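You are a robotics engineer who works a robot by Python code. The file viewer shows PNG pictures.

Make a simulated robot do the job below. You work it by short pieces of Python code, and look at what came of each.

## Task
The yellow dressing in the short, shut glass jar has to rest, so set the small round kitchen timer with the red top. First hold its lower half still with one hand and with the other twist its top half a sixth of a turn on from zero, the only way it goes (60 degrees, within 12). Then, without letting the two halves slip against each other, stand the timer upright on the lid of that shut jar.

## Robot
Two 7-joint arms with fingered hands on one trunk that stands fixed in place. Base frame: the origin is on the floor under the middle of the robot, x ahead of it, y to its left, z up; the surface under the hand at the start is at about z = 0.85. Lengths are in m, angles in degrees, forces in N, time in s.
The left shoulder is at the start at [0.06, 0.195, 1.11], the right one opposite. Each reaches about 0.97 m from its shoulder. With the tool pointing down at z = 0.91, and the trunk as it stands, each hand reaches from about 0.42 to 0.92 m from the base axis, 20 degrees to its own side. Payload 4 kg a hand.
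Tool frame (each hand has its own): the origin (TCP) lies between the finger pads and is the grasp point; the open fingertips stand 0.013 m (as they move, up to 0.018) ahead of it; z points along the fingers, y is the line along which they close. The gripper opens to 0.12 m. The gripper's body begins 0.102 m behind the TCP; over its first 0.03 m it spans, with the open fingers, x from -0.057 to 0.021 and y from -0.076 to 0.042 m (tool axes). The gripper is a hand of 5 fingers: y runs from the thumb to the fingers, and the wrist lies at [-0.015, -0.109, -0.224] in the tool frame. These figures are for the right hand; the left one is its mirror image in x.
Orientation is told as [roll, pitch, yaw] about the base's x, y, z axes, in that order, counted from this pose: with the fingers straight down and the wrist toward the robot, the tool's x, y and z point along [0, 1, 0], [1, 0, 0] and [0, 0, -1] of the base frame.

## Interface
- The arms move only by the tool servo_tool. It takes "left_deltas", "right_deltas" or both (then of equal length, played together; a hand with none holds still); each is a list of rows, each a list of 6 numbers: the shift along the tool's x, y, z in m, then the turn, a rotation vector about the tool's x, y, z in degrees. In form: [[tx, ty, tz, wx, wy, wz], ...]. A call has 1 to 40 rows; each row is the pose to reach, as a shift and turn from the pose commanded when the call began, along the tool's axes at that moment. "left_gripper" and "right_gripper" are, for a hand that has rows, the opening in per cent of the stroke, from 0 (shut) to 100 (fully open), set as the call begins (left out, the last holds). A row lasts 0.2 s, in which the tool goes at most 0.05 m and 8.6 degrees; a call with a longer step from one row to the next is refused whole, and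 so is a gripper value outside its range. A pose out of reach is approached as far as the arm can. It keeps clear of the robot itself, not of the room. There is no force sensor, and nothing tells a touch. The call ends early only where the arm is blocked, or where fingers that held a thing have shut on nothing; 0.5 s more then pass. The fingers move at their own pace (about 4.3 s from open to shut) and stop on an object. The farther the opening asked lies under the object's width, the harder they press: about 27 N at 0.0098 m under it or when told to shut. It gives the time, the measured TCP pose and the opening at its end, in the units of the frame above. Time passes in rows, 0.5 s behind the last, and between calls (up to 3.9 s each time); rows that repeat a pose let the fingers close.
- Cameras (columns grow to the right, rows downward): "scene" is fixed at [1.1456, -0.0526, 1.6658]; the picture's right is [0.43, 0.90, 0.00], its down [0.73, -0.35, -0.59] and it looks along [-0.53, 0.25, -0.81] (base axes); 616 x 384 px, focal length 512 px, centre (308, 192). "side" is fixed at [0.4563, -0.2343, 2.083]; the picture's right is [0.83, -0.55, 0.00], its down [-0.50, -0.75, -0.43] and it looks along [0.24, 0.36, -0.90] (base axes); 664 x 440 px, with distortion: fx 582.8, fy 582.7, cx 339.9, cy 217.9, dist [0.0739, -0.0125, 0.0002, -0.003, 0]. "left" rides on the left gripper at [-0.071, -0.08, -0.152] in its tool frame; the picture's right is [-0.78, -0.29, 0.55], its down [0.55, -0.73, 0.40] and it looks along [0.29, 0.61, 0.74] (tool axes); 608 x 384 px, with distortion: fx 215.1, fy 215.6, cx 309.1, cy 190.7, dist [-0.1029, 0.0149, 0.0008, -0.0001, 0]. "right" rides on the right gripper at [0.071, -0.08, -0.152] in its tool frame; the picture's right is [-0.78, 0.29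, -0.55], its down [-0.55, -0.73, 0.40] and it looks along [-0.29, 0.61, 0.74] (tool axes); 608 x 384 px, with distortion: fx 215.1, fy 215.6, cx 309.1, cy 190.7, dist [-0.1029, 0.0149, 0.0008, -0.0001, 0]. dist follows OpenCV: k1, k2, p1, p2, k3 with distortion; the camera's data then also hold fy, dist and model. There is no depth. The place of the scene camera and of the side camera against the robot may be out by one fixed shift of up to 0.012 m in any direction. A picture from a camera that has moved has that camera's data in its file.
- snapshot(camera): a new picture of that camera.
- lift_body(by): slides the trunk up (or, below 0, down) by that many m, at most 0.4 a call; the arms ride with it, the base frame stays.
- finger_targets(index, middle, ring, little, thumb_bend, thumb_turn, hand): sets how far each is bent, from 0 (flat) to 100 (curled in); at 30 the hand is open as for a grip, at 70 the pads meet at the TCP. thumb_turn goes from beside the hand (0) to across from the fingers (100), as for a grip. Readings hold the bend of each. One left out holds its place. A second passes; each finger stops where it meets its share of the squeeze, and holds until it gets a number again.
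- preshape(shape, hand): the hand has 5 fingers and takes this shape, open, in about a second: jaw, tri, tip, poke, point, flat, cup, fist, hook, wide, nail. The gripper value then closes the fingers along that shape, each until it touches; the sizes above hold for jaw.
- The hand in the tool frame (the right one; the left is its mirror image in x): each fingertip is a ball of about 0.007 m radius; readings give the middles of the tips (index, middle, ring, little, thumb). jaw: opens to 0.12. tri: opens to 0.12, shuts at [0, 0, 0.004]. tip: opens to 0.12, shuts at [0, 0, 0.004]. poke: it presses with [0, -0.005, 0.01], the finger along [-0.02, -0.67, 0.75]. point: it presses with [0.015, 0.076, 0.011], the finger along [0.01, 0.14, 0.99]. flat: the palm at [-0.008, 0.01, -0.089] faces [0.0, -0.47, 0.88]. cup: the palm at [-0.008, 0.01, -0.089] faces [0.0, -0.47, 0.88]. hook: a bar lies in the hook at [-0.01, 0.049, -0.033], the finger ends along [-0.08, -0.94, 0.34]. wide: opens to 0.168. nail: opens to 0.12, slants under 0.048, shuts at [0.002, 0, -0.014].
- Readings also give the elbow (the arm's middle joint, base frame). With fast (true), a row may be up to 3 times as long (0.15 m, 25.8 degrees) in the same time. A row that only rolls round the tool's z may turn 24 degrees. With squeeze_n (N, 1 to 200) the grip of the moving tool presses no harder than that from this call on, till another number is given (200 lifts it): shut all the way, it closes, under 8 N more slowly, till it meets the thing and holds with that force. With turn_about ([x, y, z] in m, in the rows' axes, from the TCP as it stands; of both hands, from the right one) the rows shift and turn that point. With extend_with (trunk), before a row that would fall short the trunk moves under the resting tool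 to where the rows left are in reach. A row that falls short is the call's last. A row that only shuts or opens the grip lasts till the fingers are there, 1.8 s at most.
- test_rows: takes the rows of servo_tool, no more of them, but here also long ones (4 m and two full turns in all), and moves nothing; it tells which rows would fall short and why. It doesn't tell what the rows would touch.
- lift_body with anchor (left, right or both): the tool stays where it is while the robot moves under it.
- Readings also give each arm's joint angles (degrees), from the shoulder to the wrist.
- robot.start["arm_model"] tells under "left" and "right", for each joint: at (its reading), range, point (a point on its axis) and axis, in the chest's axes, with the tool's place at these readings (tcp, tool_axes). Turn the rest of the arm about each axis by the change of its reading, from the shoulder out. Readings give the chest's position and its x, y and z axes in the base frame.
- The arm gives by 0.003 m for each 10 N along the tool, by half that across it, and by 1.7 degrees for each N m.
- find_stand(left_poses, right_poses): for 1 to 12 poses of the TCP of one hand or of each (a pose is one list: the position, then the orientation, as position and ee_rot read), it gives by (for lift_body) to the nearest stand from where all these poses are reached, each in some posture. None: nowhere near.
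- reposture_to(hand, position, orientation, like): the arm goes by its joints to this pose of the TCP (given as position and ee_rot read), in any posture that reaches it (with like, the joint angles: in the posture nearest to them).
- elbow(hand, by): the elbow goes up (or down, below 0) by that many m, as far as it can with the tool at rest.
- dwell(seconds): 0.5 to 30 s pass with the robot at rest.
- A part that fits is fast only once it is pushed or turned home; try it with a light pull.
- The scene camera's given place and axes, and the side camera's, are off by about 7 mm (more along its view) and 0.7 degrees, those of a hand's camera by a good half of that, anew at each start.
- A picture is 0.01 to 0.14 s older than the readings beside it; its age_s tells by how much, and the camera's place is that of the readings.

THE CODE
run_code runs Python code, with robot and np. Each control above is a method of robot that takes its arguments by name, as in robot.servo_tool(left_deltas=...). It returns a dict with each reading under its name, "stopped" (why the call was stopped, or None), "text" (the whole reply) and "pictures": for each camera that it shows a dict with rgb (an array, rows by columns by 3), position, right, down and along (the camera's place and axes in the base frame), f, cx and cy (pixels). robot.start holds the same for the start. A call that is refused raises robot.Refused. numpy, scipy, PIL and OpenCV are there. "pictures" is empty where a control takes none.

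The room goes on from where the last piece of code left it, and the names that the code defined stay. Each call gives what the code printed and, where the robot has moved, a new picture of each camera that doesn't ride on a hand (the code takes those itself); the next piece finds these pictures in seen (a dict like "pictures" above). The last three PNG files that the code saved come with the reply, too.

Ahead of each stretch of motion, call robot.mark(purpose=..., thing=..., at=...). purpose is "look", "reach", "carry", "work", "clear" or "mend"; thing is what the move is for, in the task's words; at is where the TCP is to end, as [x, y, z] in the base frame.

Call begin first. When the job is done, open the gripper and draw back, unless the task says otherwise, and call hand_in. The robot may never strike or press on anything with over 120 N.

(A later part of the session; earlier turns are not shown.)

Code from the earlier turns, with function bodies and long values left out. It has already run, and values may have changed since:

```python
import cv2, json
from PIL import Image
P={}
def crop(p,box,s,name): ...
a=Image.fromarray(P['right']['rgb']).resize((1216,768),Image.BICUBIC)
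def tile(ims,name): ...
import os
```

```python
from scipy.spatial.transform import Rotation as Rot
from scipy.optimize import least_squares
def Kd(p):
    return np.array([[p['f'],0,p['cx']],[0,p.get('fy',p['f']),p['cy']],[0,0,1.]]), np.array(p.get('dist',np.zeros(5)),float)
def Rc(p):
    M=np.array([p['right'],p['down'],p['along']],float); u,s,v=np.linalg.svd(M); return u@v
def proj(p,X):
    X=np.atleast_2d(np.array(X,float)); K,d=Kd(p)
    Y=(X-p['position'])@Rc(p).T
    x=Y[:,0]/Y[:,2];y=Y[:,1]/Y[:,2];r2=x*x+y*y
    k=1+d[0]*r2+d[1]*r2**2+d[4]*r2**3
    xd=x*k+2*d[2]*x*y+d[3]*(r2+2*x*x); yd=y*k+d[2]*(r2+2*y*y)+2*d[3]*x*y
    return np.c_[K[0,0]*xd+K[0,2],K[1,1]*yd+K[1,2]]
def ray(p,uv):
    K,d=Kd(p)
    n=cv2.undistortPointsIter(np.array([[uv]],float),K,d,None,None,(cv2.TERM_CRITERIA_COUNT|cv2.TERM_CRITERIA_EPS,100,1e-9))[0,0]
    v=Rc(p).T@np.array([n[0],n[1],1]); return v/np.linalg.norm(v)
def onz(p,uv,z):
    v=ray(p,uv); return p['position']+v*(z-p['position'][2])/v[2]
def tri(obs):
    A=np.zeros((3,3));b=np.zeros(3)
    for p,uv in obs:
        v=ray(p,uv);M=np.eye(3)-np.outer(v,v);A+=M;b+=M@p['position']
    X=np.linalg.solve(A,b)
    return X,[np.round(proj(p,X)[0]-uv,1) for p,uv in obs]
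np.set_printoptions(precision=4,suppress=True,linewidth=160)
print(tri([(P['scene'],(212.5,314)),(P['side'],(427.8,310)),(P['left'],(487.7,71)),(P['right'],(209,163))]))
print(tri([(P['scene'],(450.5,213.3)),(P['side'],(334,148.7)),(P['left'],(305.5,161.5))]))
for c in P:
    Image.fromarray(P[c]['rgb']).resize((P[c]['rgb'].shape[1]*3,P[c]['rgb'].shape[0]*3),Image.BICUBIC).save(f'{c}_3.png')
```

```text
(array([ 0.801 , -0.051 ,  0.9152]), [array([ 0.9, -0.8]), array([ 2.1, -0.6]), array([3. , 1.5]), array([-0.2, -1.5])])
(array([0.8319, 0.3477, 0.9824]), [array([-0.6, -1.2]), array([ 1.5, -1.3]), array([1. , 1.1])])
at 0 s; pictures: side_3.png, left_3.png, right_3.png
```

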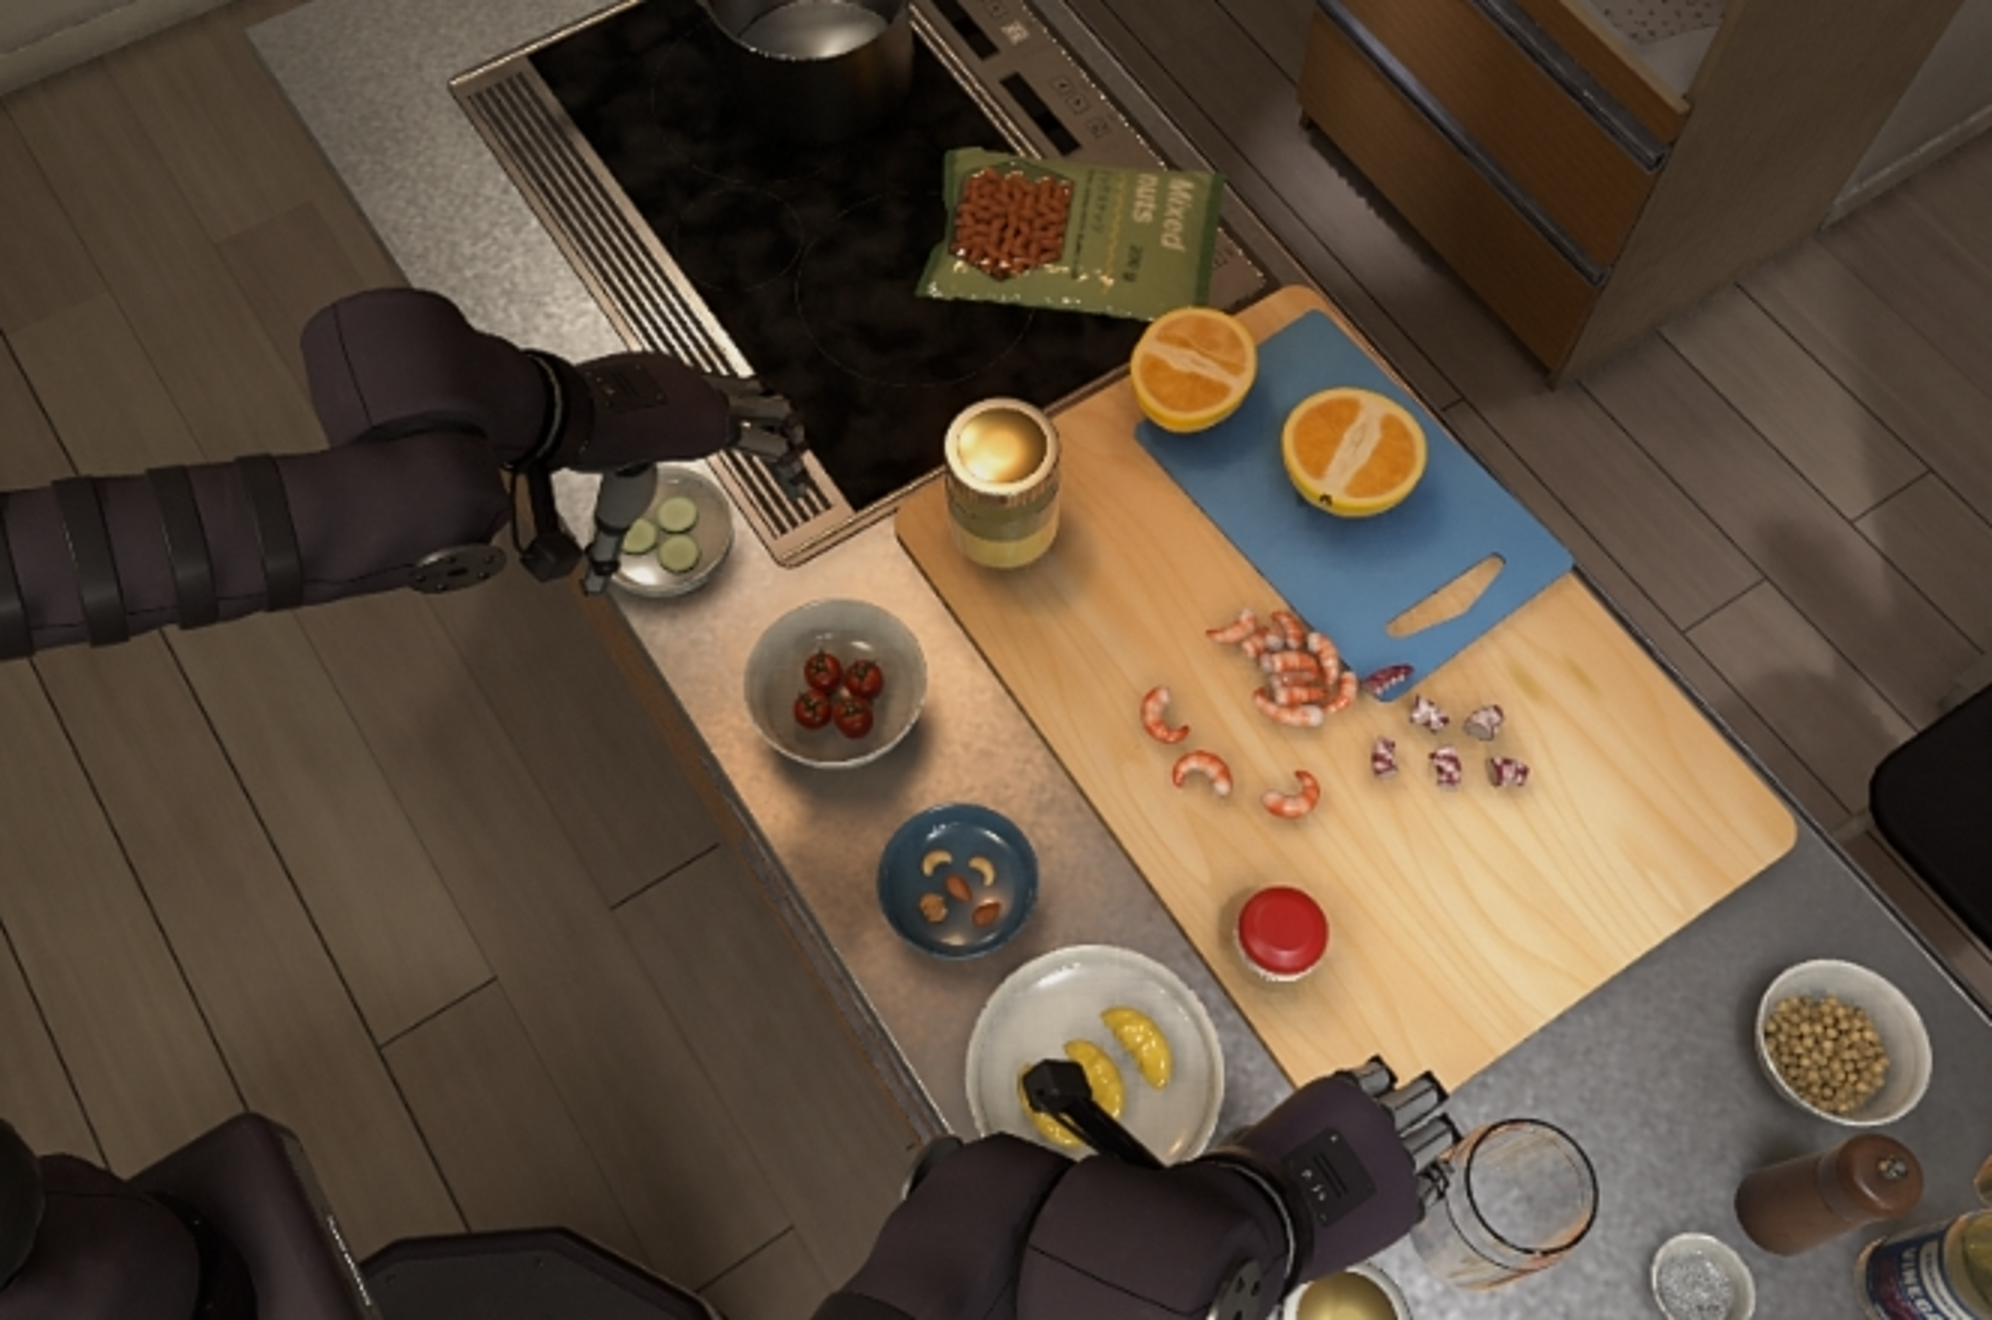

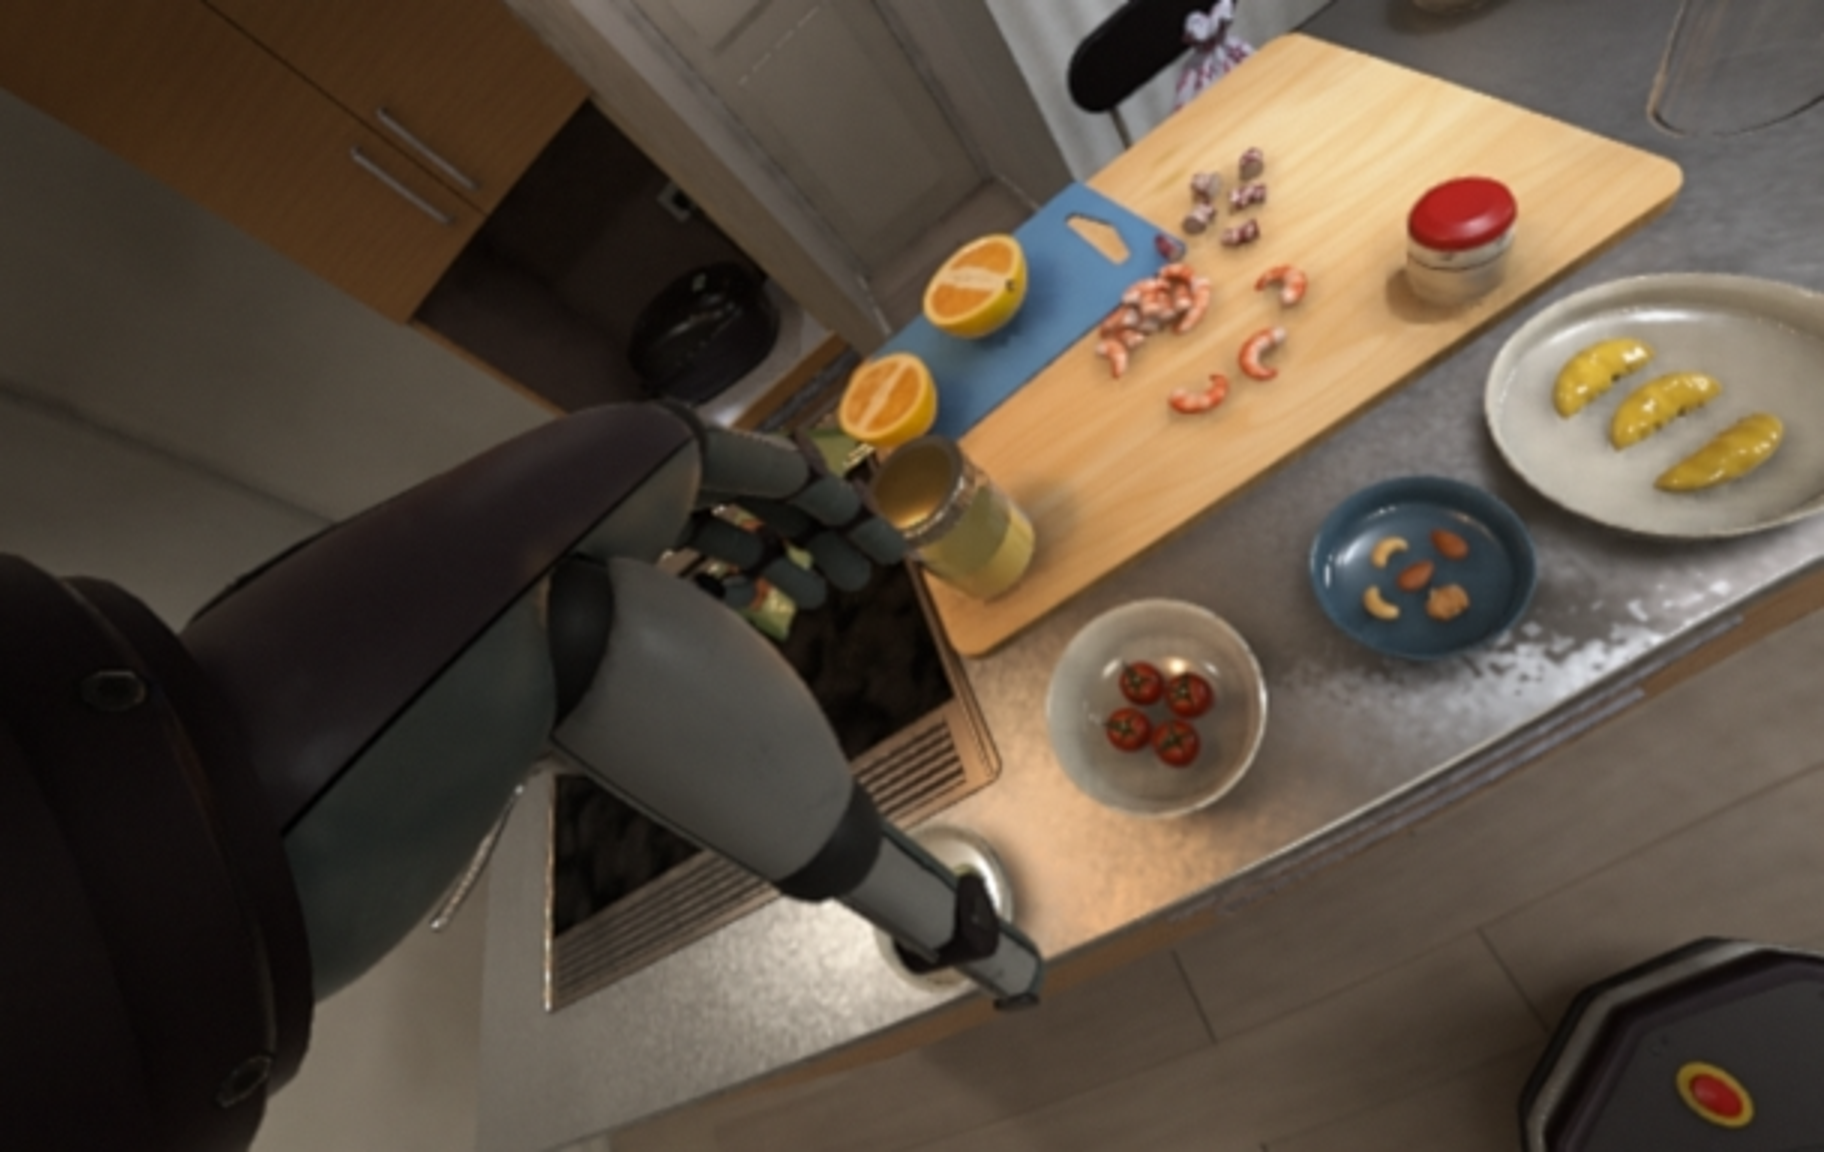

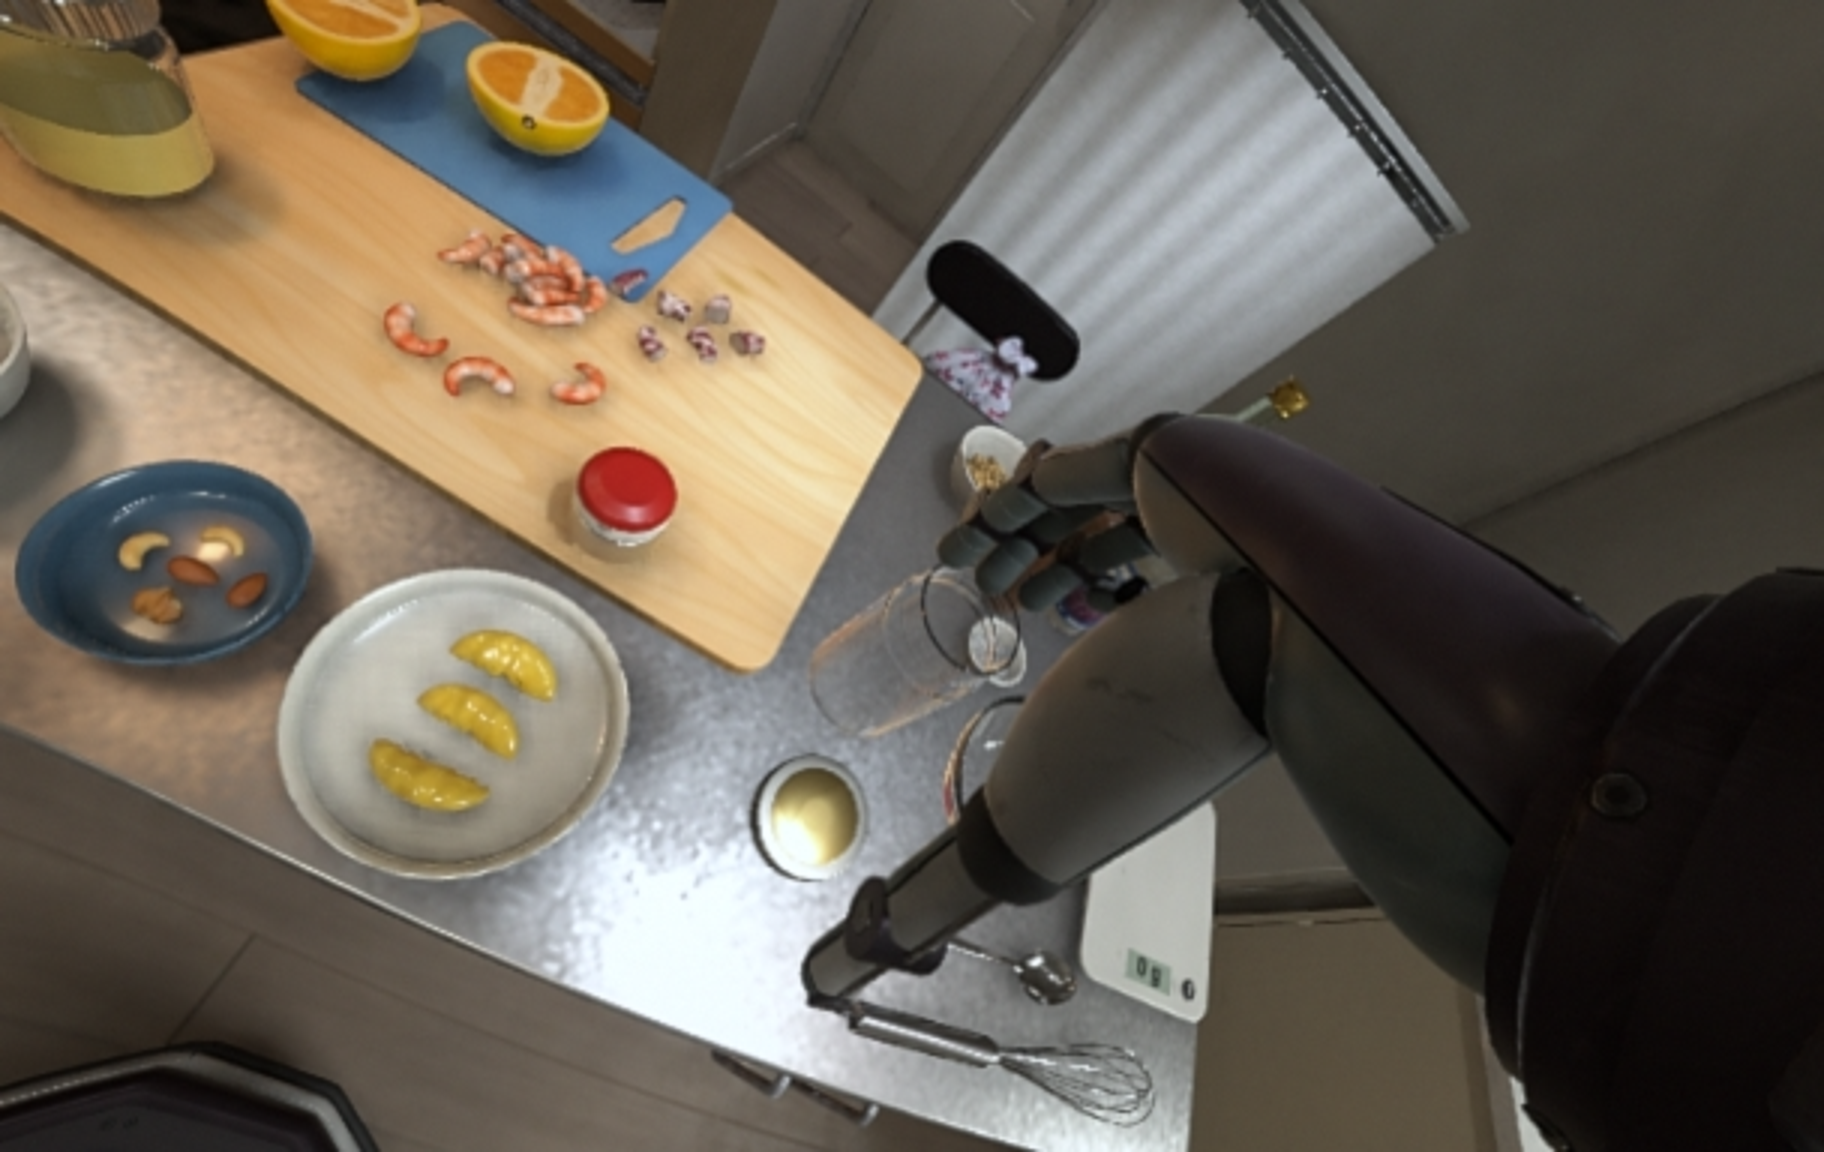

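View /workdir/runs/start0/scene_3.png

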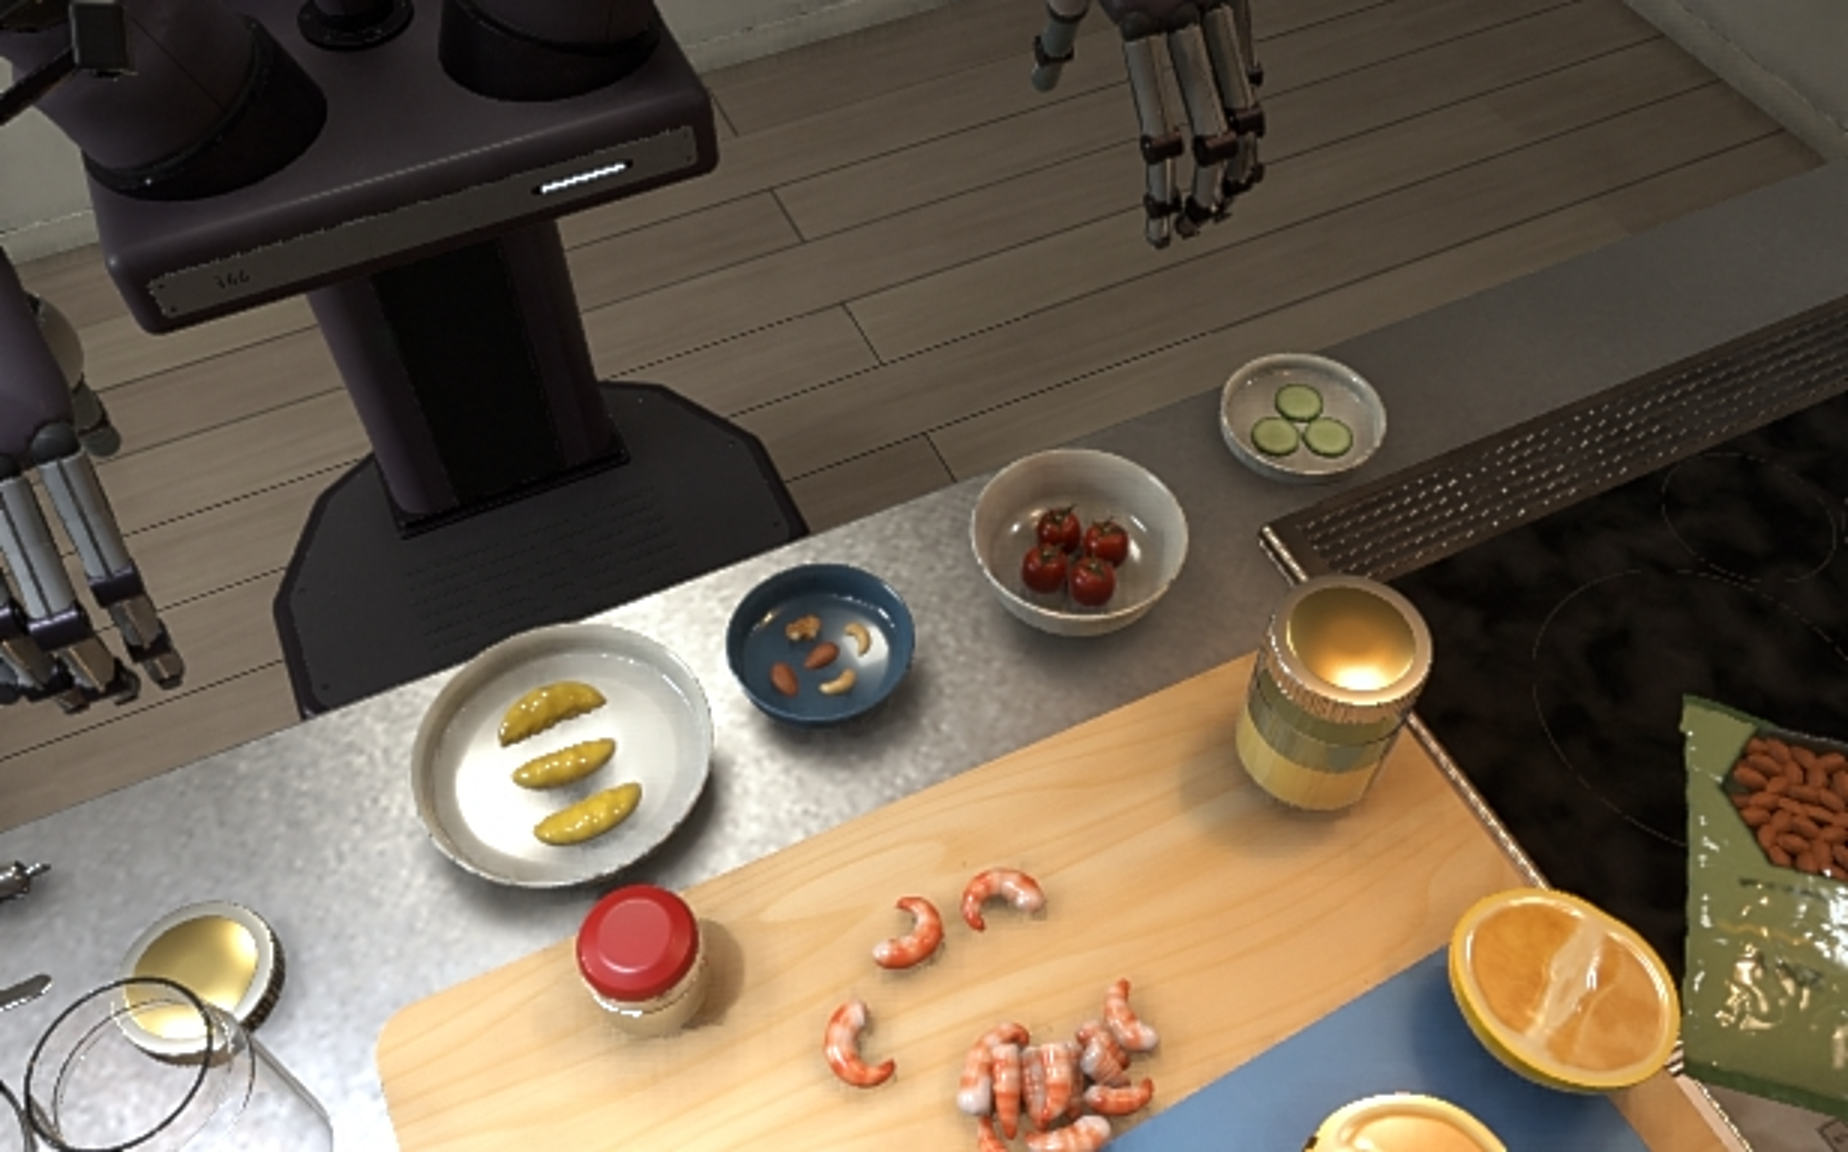

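```python
S0=robot.start
R0=np.array([[0,1,0],[1,0,0],[0,0,-1.]]).T
def Rtool(rpy): return Rot.from_euler('xyz',rpy,degrees=True).as_matrix()@R0
def rpy_of(R): return Rot.from_matrix(R@R0.T).as_euler('xyz',degrees=True)
def pose(r,h): return np.array(r[h+'_position']),Rtool(r[h+'_ee_rot'])
def tips(r,h):
    p,R=pose(r,h); return p+np.array(r[h+'_fingertips'])@R.T
LM={
'alA':dict(scene=(821,656),side=(959,888),left=(1415,576),right=(193,571)),
'alB':dict(scene=(785,680),side=(987,913),left=(1449,544),right=(247,590)),
'wal':dict(scene=(802,629),side=(933,907),left=(1447,603),right=(157,605)),
'stem':dict(side=(1326,500),left=(1011,287),right=(529,123)),
'p1':dict(side=(1384,757),left=(1240,233),right=(651,343)),
'p2':dict(side=(1446,767),left=(1247,196),right=(702,344)),
'p3':dict(side=(1508,773),left=(1251,163),right=(747,343)),
'p4':dict(side=(1429,714),left=(1199,217),right=(673,305)),
'p5':dict(side=(1484,721),left=(1206,184),right=(718,308)),
't1':dict(scene=(1058,529),side=(813,710),left=(1128,730)),
't2':dict(scene=(1106,543),side=(822,671),left=(1141,683)),
't3':dict(scene=(1045,568),side=(853,718),left=(1177,743)),
't4':dict(scene=(1092,581),side=(863,679),left=(1189,694)),
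'timer':dict(scene=(637.5,942),side=(1283.4,930),left=(1463,213),right=(627,489)),
'jar':dict(scene=(1351.5,640),side=(1002,446),left=(916.5,484.5)),
'lid':dict(scene=(198,975),right=(812,817)),
'h1':dict(side=(1388,632),left=(1122,263),right=(613,248)),
'h2':dict(side=(1500,556),left=(1068,217),right=(682,199)),
'hob':dict(scene=(1260,533),side=(785,567),left=(997,778)),
'w3':dict(scene=(588,815),side=(1140,1045),left=(1600,372),right=(508,660)),
'sh1':dict(scene=(883,951),side=(1222,786),left=(1275,335),right=(505,385)),
'sh2':dict(scene=(890,1066),side=(1300,773),left=(1260,285),right=(580,366)),
}
tl,tr=tips(S0,'left'),tips(S0,'right')
KN=[('scene',tl[0],(1158,232)),('scene',tl[4],(1044,76)),('scene',tr[0],(165,668)),('scene',tr[4],(103,437)),('side',tl[4],(596,580)),
 ('left',tl[4],(1015,975)),('left',tl[0],(882,540)),('left',tl[1],(847,568)),('left',tl[2],(805,588)),
 ('right',tr[4],(828,975)),('right',tr[0],(960,548)),('right',tr[1],(998,572)),('right',tr[2],(1040,592))]
for c,X,uv in KN: print(c,proj(P[c],X)[0]*3,uv)
cams=['scene','side','left','right']
def corr(p,d):
    q=dict(p);R=Rc(p)
    R2=Rot.from_rotvec(np.radians(d[3:])).as_matrix().T@R
    q['position']=p['position']+R.T@d[:3]; q['right'],q['down'],q['along']=R2; return q
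names=list(LM)
X0=np.array([tri([(P[c],np.array(uv)/3) for c,uv in LM[n].items()])[0] for n in names])
def res(x):
    D=x[:24].reshape(4,6);X=x[24:].reshape(-1,3);Q={c:corr(P[c],D[i]) for i,c in enumerate(cams)};o=[]
    for n,Xi in zip(names,X):
        for c,uv in LM[n].items(): o+=list((proj(Q[c],Xi)[0]-np.array(uv)/3)/0.5)
    for c,Xi,uv in KN: o+=list((proj(Q[c],Xi)[0]-np.array(uv)/3)/2)
    for i in range(4):
        o+=list(D[i,:3]/([.007,.007,.009] if i<2 else [.002,.002,.003]))+list(D[i,3:]/(.45 if i<2 else .25))
    return np.array(o)
s=least_squares(res,np.r_[np.zeros(24),X0.ravel()],loss='soft_l1',x_scale='jac')
D=dict(zip(cams,s.x[:24].reshape(4,6)));print(D,s.cost)
Q={c:corr(P[c],D[c]) for c in cams}
for n,Xi in zip(names,s.x[24:].reshape(-1,3)): print(n,Xi,[np.round(proj(Q[c],Xi)[0]-np.array(uv)/3,1) for c,uv in LM[n].items()])
for c,X,uv in KN: print(c,proj(Q[c],X)[0]*3,uv)
```

```text
scene [1153.3751  234.9754] (1158, 232)
scene [1040.903    78.8395] (1044, 76)
scene [182.4798 666.3879] (165, 668)
scene [110.8871 438.2559] (103, 437)
side [603.6232 584.7779] (596, 580)
left [1040.0032  969.4971] (1015, 975)
left [908.0252 544.8424] (882, 540)
left [870.6971 572.8079] (847, 568)
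left [827.3749 590.5303] (805, 588)
right [815.789  963.4541] (828, 975)
right [942.9195 539.6563] (960, 548)
right [981.6379 565.5654] (998, 572)
right [1026.443  584.855] (1040, 592)
{'scene': array([-0.0001,  0.0003,  0.0115,  0.0673, -0.0327, -0.0113]), 'side': array([ 0.0057,  0.0016,  0.0058,  0.0902, -0.0955, -0.18  ]), 'left': array([ 0.006 ,  0.001 ,  0.0022, -0.0765,  0.2788,  0.0533]), 'right': array([-0.0029, -0.002 ,  0.001 ,  0.0946, -0.0431,  0.1995])} 149.2826572597915
alA [0.6409 0.1148 0.8528] [array([-0. ,  0.1]), array([0.1, 0. ]), array([0.2, 0.1]), array([-0.1, -0.2])]
alB [0.647  0.0876 0.8526] [array([-0.2, -0. ]), array([-0.1,  0.3]), array([-0.2,  0.1]), array([ 0. , -0.3])]
wal [0.6174 0.1124 0.8539] [array([ 0.2, -0.2]), array([0.2, 0.2]), array([0., 0.]), array([ 0.1, -0. ])]
stem [1.0316 0.2016 0.918 ] [array([0., 0.]), array([-0.1, -0.1]), array([-0.1,  0.1])]
p1 [0.9557 0.0209 0.8709] [array([0.2, 0.1]), array([0.2, 0.1]), array([-0.2, -0.3])]
p2 [ 0.9886 -0.0097  0.8713] [array([-0.1, -0.2]), array([0.2, 0.1]), array([ 0.2, -0. ])]
p3 [ 1.0231 -0.0381  0.8712] [array([-0.3, -0.2]), array([-0.1,  0. ]), array([0.6, 0.2])]
p4 [1.0047 0.0301 0.8722] [array([-0.1, -0.1]), array([-0.1, -0.1]), array([0.1, 0.2])]
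p5 [1.0341 0.0023 0.874 ] [array([0. , 0.1]), array([-0.1, -0. ]), array([-0. , -0.1])]
t1 [0.6283 0.2878 0.8723] [array([ 0.2, -0.1]), array([ 2.4, -1.9]), array([15. ,  0.5])]
t2 [0.6585 0.2902 0.8918] [array([-6.3, -0. ]), array([ 9.6, -0.1]), array([-1.1,  0.7])]
t3 [0.6326 0.2916 0.8325] [array([5.8, 0. ]), array([-8.4,  0.1]), array([ 0.7, -0.8])]
t4 [0.665  0.2934 0.8569] [array([-0.1,  0.1]), array([-1. ,  1.2]), array([-15. ,  -0.4])]
timer [ 0.7995 -0.0501  0.9167] [array([ 0., -0.]), array([-0.3,  0. ]), array([-0.1,  0.1]), array([ 0.4, -0.1])]
jar [0.8306 0.3449 0.981 ] [array([-0.3,  0.1]), array([0.2, 0.1]), array([-1.3,  0.2])]
lid [ 0.6904 -0.2704  0.861 ] [array([-0.1,  0. ]), array([-0.1, -0.1])]
h1 [1.0254 0.1032 0.8657] [array([-0.2, -0.4]), array([ 0.1, -0.1]), array([0.2, 0.2])]
h2 [1.1385 0.1047 0.8676] [array([0.2, 0.2]), array([-0.,  0.]), array([-0.2, -0.2])]
hob [0.6697 0.4208 0.8421] [array([0. , 0.1]), array([-0.5, -0.3]), array([ 0.3, -0.2])]
w3 [ 0.6854 -0.0505  0.8557] [array([-0. , -0.1]), array([ 0.2, -0.5]), array([-0.1,  0. ]), array([0.1, 0.7])]
sh1 [0.8411 0.068  0.8727] [array([0.7, 0.1]), array([0. , 0.1]), array([ 0.9, -0.4]), array([-0.3,  0.1])]
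sh2 [0.8967 0.0452 0.868 ] [array([-0.1, -0. ]), array([0.1, 0.3]), array([-0.2,  0.1]), array([-0.1, -0.2])]
scene [1157.936   231.3107] (1158, 232)
scene [1043.6578   73.5961] (1044, 76)
scene [169.8689 669.0873] (165, 668)
scene [ 98.6088 437.0425] (103, 437)
side [595.1388 583.111 ] (596, 580)
left [1012.7332  970.384 ] (1015, 975)
left [887.3751 540.8806] (882, 540)
left [850.0584 569.2166] (847, 568)
left [806.5359 587.1788] (805, 588)
right [829.7157 976.1074] (828, 975)
right [951.7453 546.229 ] (960, 548)
right [990.5484 572.0076] (998, 572)
right [1035.5468  591.1877] (1040, 592)
at 0 s; pictures: none, as the robot has not moved
```

```python
for t in ['t1','t2','t3','t4']: LM.pop(t,None)
names=list(LM)
X0=np.array([tri([(P[c],np.array(uv)/3) for c,uv in LM[n].items()])[0] for n in names])
KNall=list(KN)
for KN in (KNall[:5],[],KNall):
    s=least_squares(res,np.r_[np.zeros(24),X0.ravel()],loss='soft_l1',x_scale='jac')
    D=dict(zip(cams,s.x[:24].reshape(4,6)));print(D,s.cost)
    XX=dict(zip(names,s.x[24:].reshape(-1,3)));print(XX['timer'],XX['jar'],XX['h1'],XX['hob'])
Q={c:corr(P[c],D[c]) for c in cams}
def circ(c,r,z,n=72):
    a=np.linspace(0,2*np.pi,n+1);return np.c_[c[0]+r*np.cos(a),c[1]+r*np.sin(a),np.full(n+1,z)]
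def over(p,center,half,s,curves=(),pts=(),gain=1):
    u=np.round(proj(p,center)[0]).astype(int);box=(u[0]-half,u[1]-half,u[0]+half,u[1]+half)
    im=Image.fromarray(p['rgb']).crop(box);im=np.array(im.resize((im.width*s,im.height*s),Image.BICUBIC))
    if gain!=1: im=(255*(im/255.)**(1/gain)).astype(np.uint8)
    for C in curves:
        for w in (proj(p,C)-box[:2])*s: cv2.circle(im,(int(w[0]),int(w[1])),1,(0,255,255),-1)
    for X in pts:
        w=(proj(p,X)[0]-box[:2])*s; cv2.circle(im,(int(w[0]),int(w[1])),4,(0,255,0),1)
    return Image.fromarray(im)
tc=XX['timer'][:2]
cur=[circ(tc,.0325,.916),circ(tc,.033,.896),circ(tc,.031,.862)]
def grid(ims,name,n=2):
    w=max(i.width for i in ims);h=max(i.height for i in ims)
    o=Image.new('RGB',(w*n,h*((len(ims)+n-1)//n)))
    for k,i in enumerate(ims):o.paste(i,((k%n)*w,(k//n)*h))
    o.save(name)
grid([over(Q[c],[*tc,.9],32,10,cur) for c in cams],'o.png')
jc=XX['jar'][:2]
cur=[circ(jc,.0425,.981),circ(jc,.045,.862)]
grid([over(Q[c],[*jc,.93],50,7,cur) for c in cams],'o2.png')
```

```text
{'scene': array([ 0.001 , -0.0003,  0.0071,  0.0062, -0.0774,  0.0152]), 'side': array([ 0.0042,  0.0021, -0.0001,  0.1519,  0.0012, -0.2452]), 'left': array([ 0.0035,  0.0009,  0.0003, -0.0486,  0.3304,  0.032 ]), 'right': array([-0.0002, -0.0019, -0.0003,  0.1569, -0.0528,  0.1886])} 15.877863919152398
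[ 0.8009 -0.0511  0.9173] [0.832  0.3459 0.9813] [1.028  0.1031 0.8661] [0.6703 0.4223 0.8414]
{'scene': array([ 0.0017, -0.0002,  0.0025, -0.0233, -0.0153,  0.0905]), 'side': array([ 0.0042,  0.0009, -0.0049,  0.1665,  0.0247, -0.1699]), 'left': array([ 0.0019,  0.0011,  0.    , -0.025 ,  0.2979,  0.0838]), 'right': array([ 0.0003, -0.0023, -0.0009,  0.1344, -0.0165,  0.2549])} 14.114705777716775
[ 0.8022 -0.051   0.9166] [0.8342 0.348  0.981 ] [1.0308 0.1036 0.8651] [0.6718 0.425  0.8401]
{'scene': array([ 0.0007,  0.0004,  0.0113,  0.0801, -0.0795, -0.01  ]), 'side': array([ 0.0043,  0.0022,  0.0056,  0.1145, -0.0385, -0.1903]), 'left': array([ 0.0061,  0.0009,  0.0022, -0.0942,  0.2603,  0.0644]), 'right': array([-0.0029, -0.002 ,  0.001 ,  0.0866, -0.0449,  0.1994])} 20.422146811341722
[ 0.7995 -0.05    0.9165] [0.8307 0.3451 0.981 ] [1.0256 0.1033 0.8654] [0.6696 0.4208 0.8422]
at 0 s; pictures: o.png, o2.png
```

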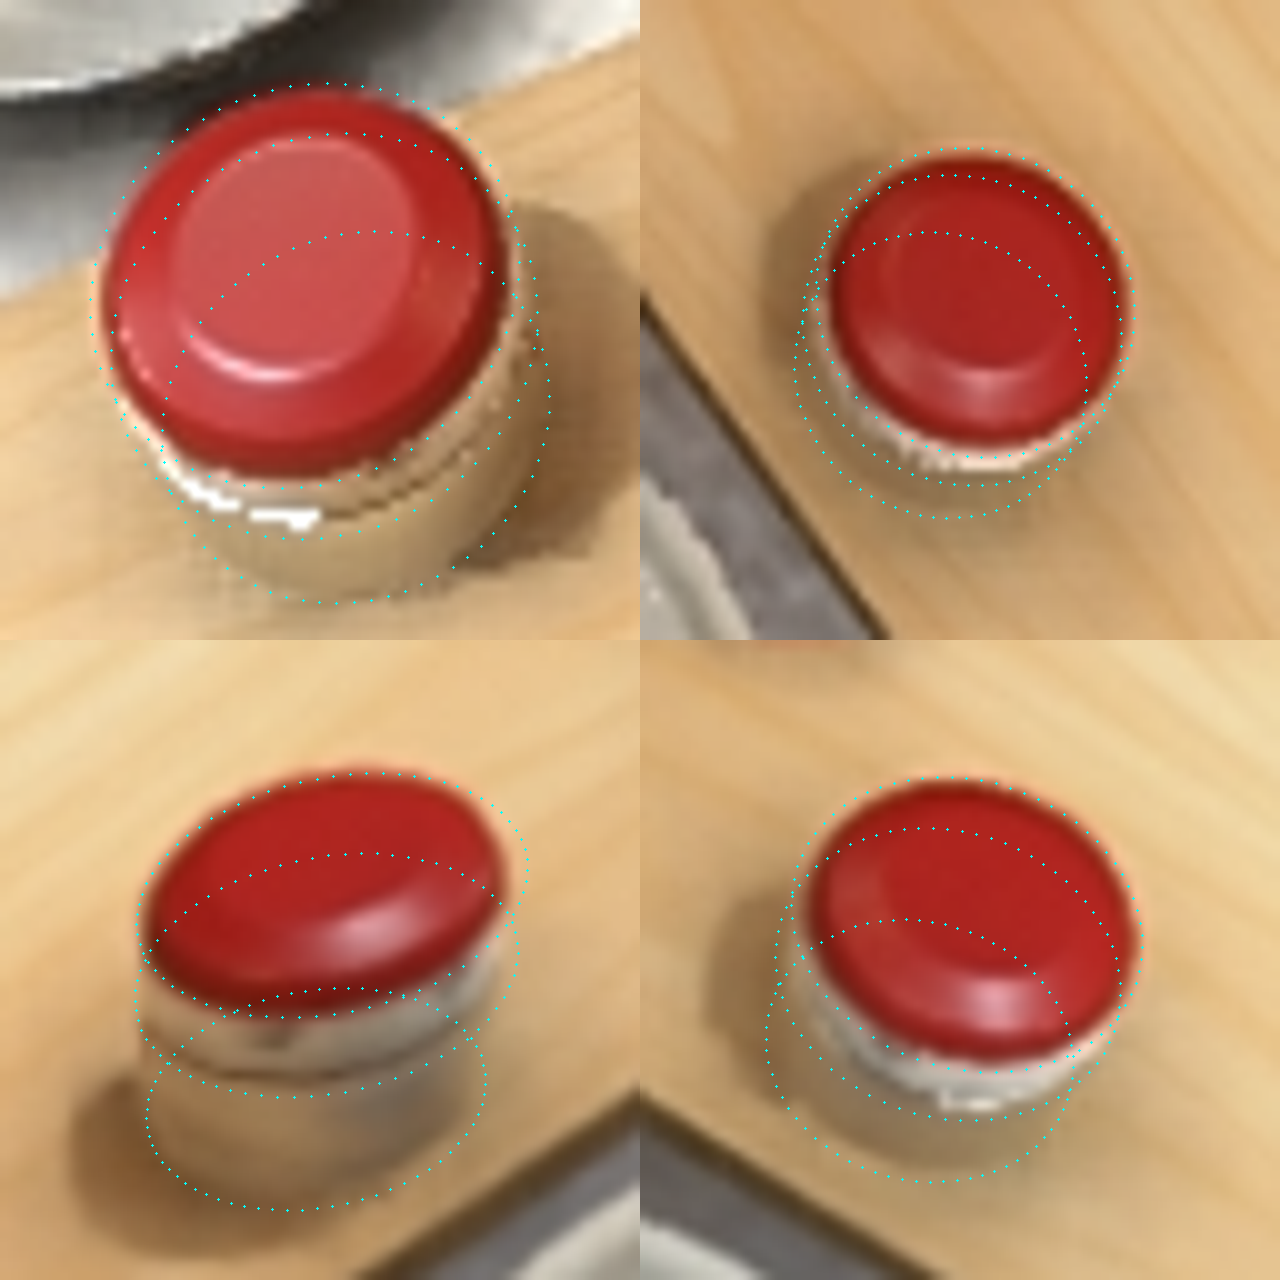

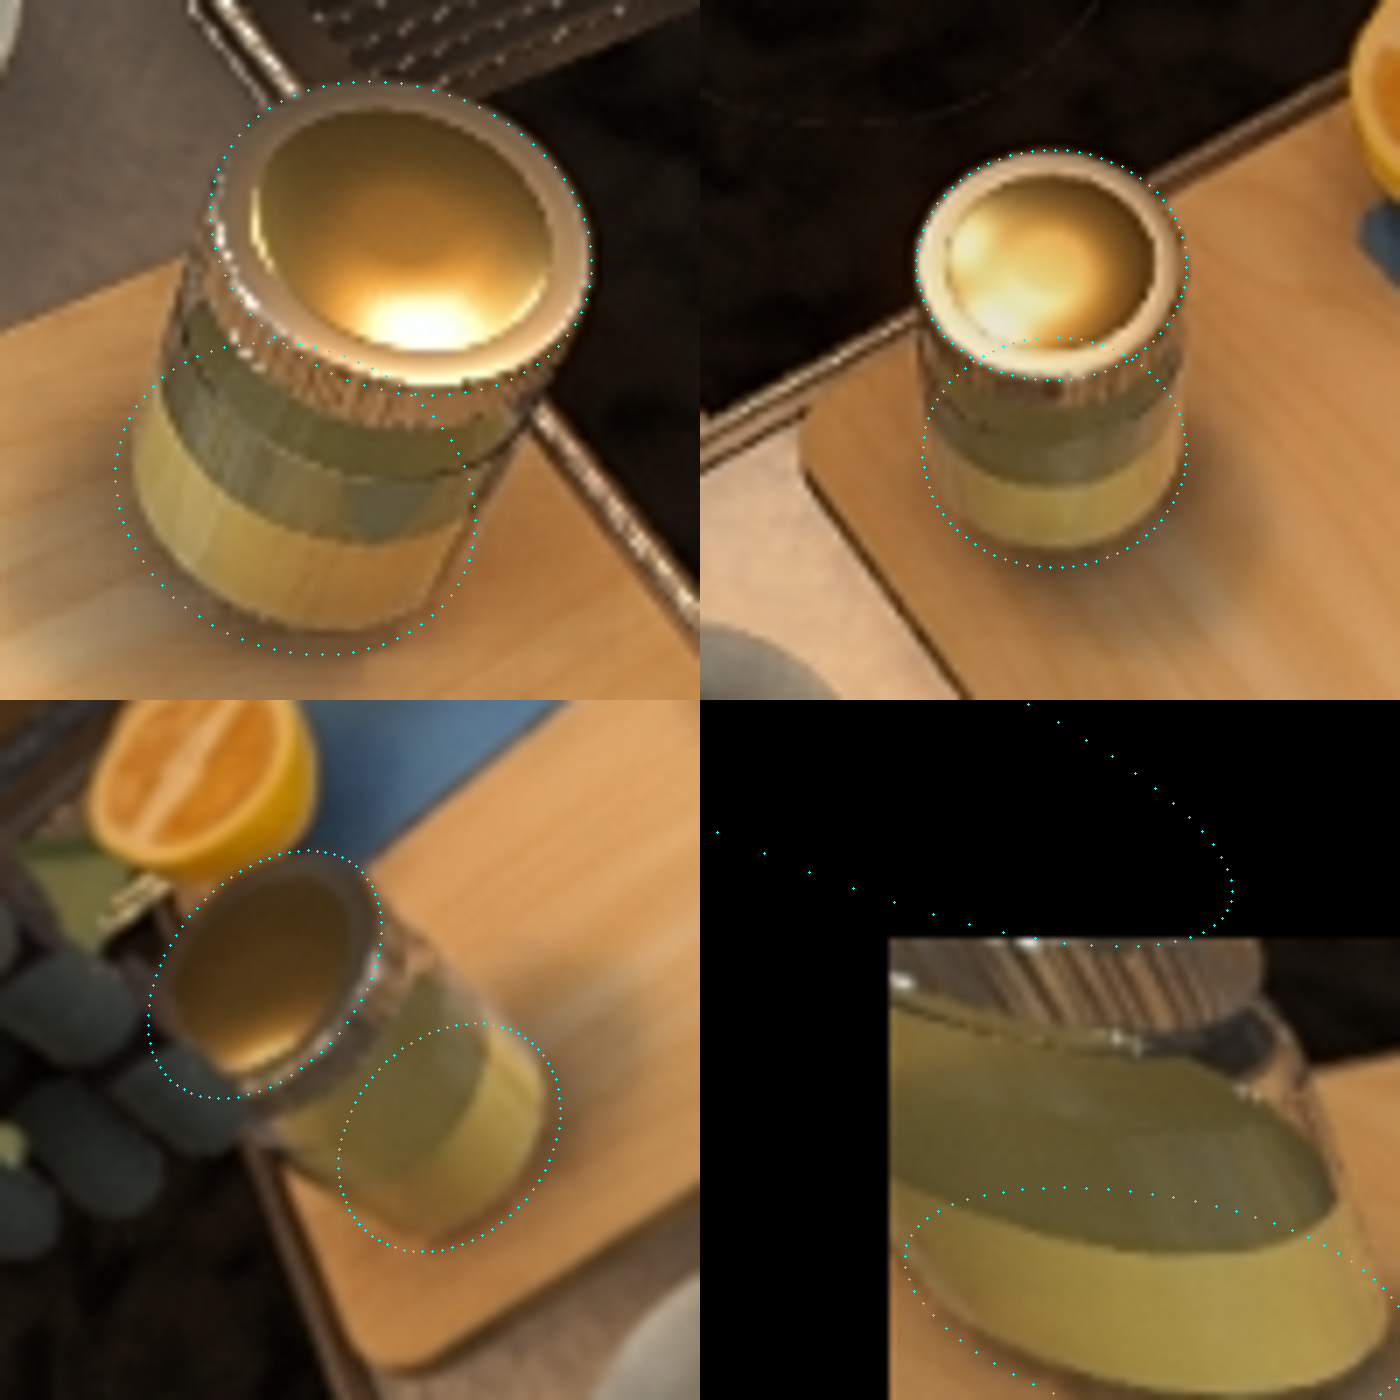

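```python
KN=KNall[:5]
s=least_squares(res,np.r_[np.zeros(24),X0.ravel()],loss='soft_l1',x_scale='jac')
D=dict(zip(cams,s.x[:24].reshape(4,6)));XX=dict(zip(names,s.x[24:].reshape(-1,3)))
Q={c:corr(P[c],D[c]) for c in cams}
def ortho(p,z,xr,yr,res=0.0005):
    xs=np.arange(xr[1],xr[0],-res);ys=np.arange(yr[1],yr[0],-res)
    G=np.stack(np.meshgrid(xs,ys,indexing='ij'),-1).reshape(-1,2)
    uv=proj(p,np.c_[G,np.full(len(G),z)]).reshape(len(xs),len(ys),2).astype(np.float32)-0.5
    return cv2.remap(p['rgb'],uv[...,0],uv[...,1],cv2.INTER_CUBIC)
# near edge of the board from each camera as function of z
for z in (0.855,0.86,0.865):
    o=[]
    for c in cams:
        im=ortho(Q[c],z,(0.73,0.79),(0.05,0.12)).astype(float)
        pr=im[...,0].mean(1) if c!='scene' else (im[...,0]-im[...,2]).mean(1)
        g=-np.gradient(pr);k=g.argmax();w=np.clip(g[max(k-5,0):k+6],0,None)**2
        o.append(0.79-0.0005*(np.arange(max(k-5,0),max(k-5,0)+len(w))*w).sum()/w.sum())
    print(z,np.array(o))
# timer edge points, from the 10x crops
def cp(box,pts,s=10,off=0): return [(box[0]+(x-off)/s,box[1]+y/s) for x,y in pts]
E={'flat':{'scene':cp((170,275),[(430,243),(510,278),(535,350),(500,440),(400,488),(320,455),(295,380),(335,285)]),
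           'side':cp((398,282),[(1410,260),(1440,325),(1510,350),(1580,315)],off=1200),'right':cp((180,135),[(805,260),(850,318),(920,335),(980,305)],off=600)},
 'redlow':{'scene':cp((170,275),[(245,505),(310,570),(400,590),(500,567),(585,490),(628,390)]),
           'left':cp((460,50),[(100,285),(150,322),(230,337),(330,318),(410,275),(450,225)]),
           'right':cp((180,135),[(735,320),(790,390),(890,425),(970,413),(1040,360)],off=600),
           'side':cp((398,282),[(1350,290),(1390,380),(1490,427),(1580,408),(1635,350)],off=1200)},
 'seam':{'scene':cp((170,275),[(460,627),(520,608),(580,567),(618,520)]),
         'left':cp((460,50),[(100,352),(160,388),(240,399),(330,384),(400,350)])}}
def rs(x):
    o=[]
    for i,k in enumerate(E):
        r,z=x[2+2*i:4+2*i]
        for c,pts in E[k].items():
            for uv in pts:o.append(np.linalg.norm(onz(Q[c],uv,z)[:2]-x[:2])-r)
    return np.array(o)*1000
f=least_squares(rs,[.8,-.05,.02,.925,.031,.912,.031,.899]);print(f.x,np.round(f.fun,1))
for c,pts in {'scene':cp((170,275),[(340,680),(430,712),(540,697),(620,630)]),'left':cp((460,50),[(130,495),(230,525),(330,500),(400,440)]),'right':cp((180,135),[(760,480),(850,525),(930,510)],off=600)}.items():
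    print(c,[round(np.linalg.norm(onz(Q[c],uv,.861)[:2]-f.x[:2]),4) for uv in pts])
print('tall jar rim',tri([(Q['scene'],(118/3,1065/3)),(Q['side'],(1530/3,1186/3)),(Q['right'],(972/3,620/3))]))
print('tomato bowl rim',tri([(Q['scene'],(1080/3,533/3)),(Q['side'],(835/3,683/3)),(Q['left'],(1157/3,707/3))]))
print('blue bowl rim',tri([(Q['scene'],(820/3,643/3)),(Q['side'],(958/3,880/3)),(Q['left'],(1420/3,567/3))]))
```

```text
0.855 [0.7546 0.7598 0.7625 0.7613]
0.86 [0.757  0.7586 0.7595 0.7591]
0.865 [0.7594 0.7573 0.7566 0.757 ]
[ 0.8012 -0.0507  0.0187  0.9281  0.0308  0.9157  0.0315  0.8998] [ 0.7  0.1 -0.8 -0.2  1.1  0.7 -0.4 -0.   0.3  0.3 -0.4 -0.3 -0.3  0.3  0.  -1.1  0.4  0.5 -0.1 -0.4 -1.3 -0.4  1.1  0.8  0.5 -0.7 -0.9 -0.9 -0.3  0.7  0.5
  0.1  0.7 -0.8  0.2  0.   0.   0.4 -0.4 -0.3 -0.2 -0.2  1.1  0.3 -0.1 -0.2  0. ]
scene [np.float64(0.0319), np.float64(0.0306), np.float64(0.0304), np.float64(0.0295)]
left [np.float64(0.0292), np.float64(0.0283), np.float64(0.0268), np.float64(0.027)]
right [np.float64(0.0243), np.float64(0.0271), np.float64(0.0286)]
tall jar rim (array([ 0.8009, -0.2687,  1.0086]), [array([0.3, 0.1]), array([-0.3,  0.5]), array([ 0.2, -0.4])])
tomato bowl rim (array([0.6449, 0.2916, 0.8838]), [array([-1.3,  0.2]), array([0. , 0.3]), array([-1.7,  0.1])])
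blue bowl rim (array([0.6411, 0.1147, 0.868 ]), [array([-0.2, -0.3]), array([-0. ,  0.5]), array([-0.9, -0.2])])
at 0 s; pictures: none, as the robot has not moved
```

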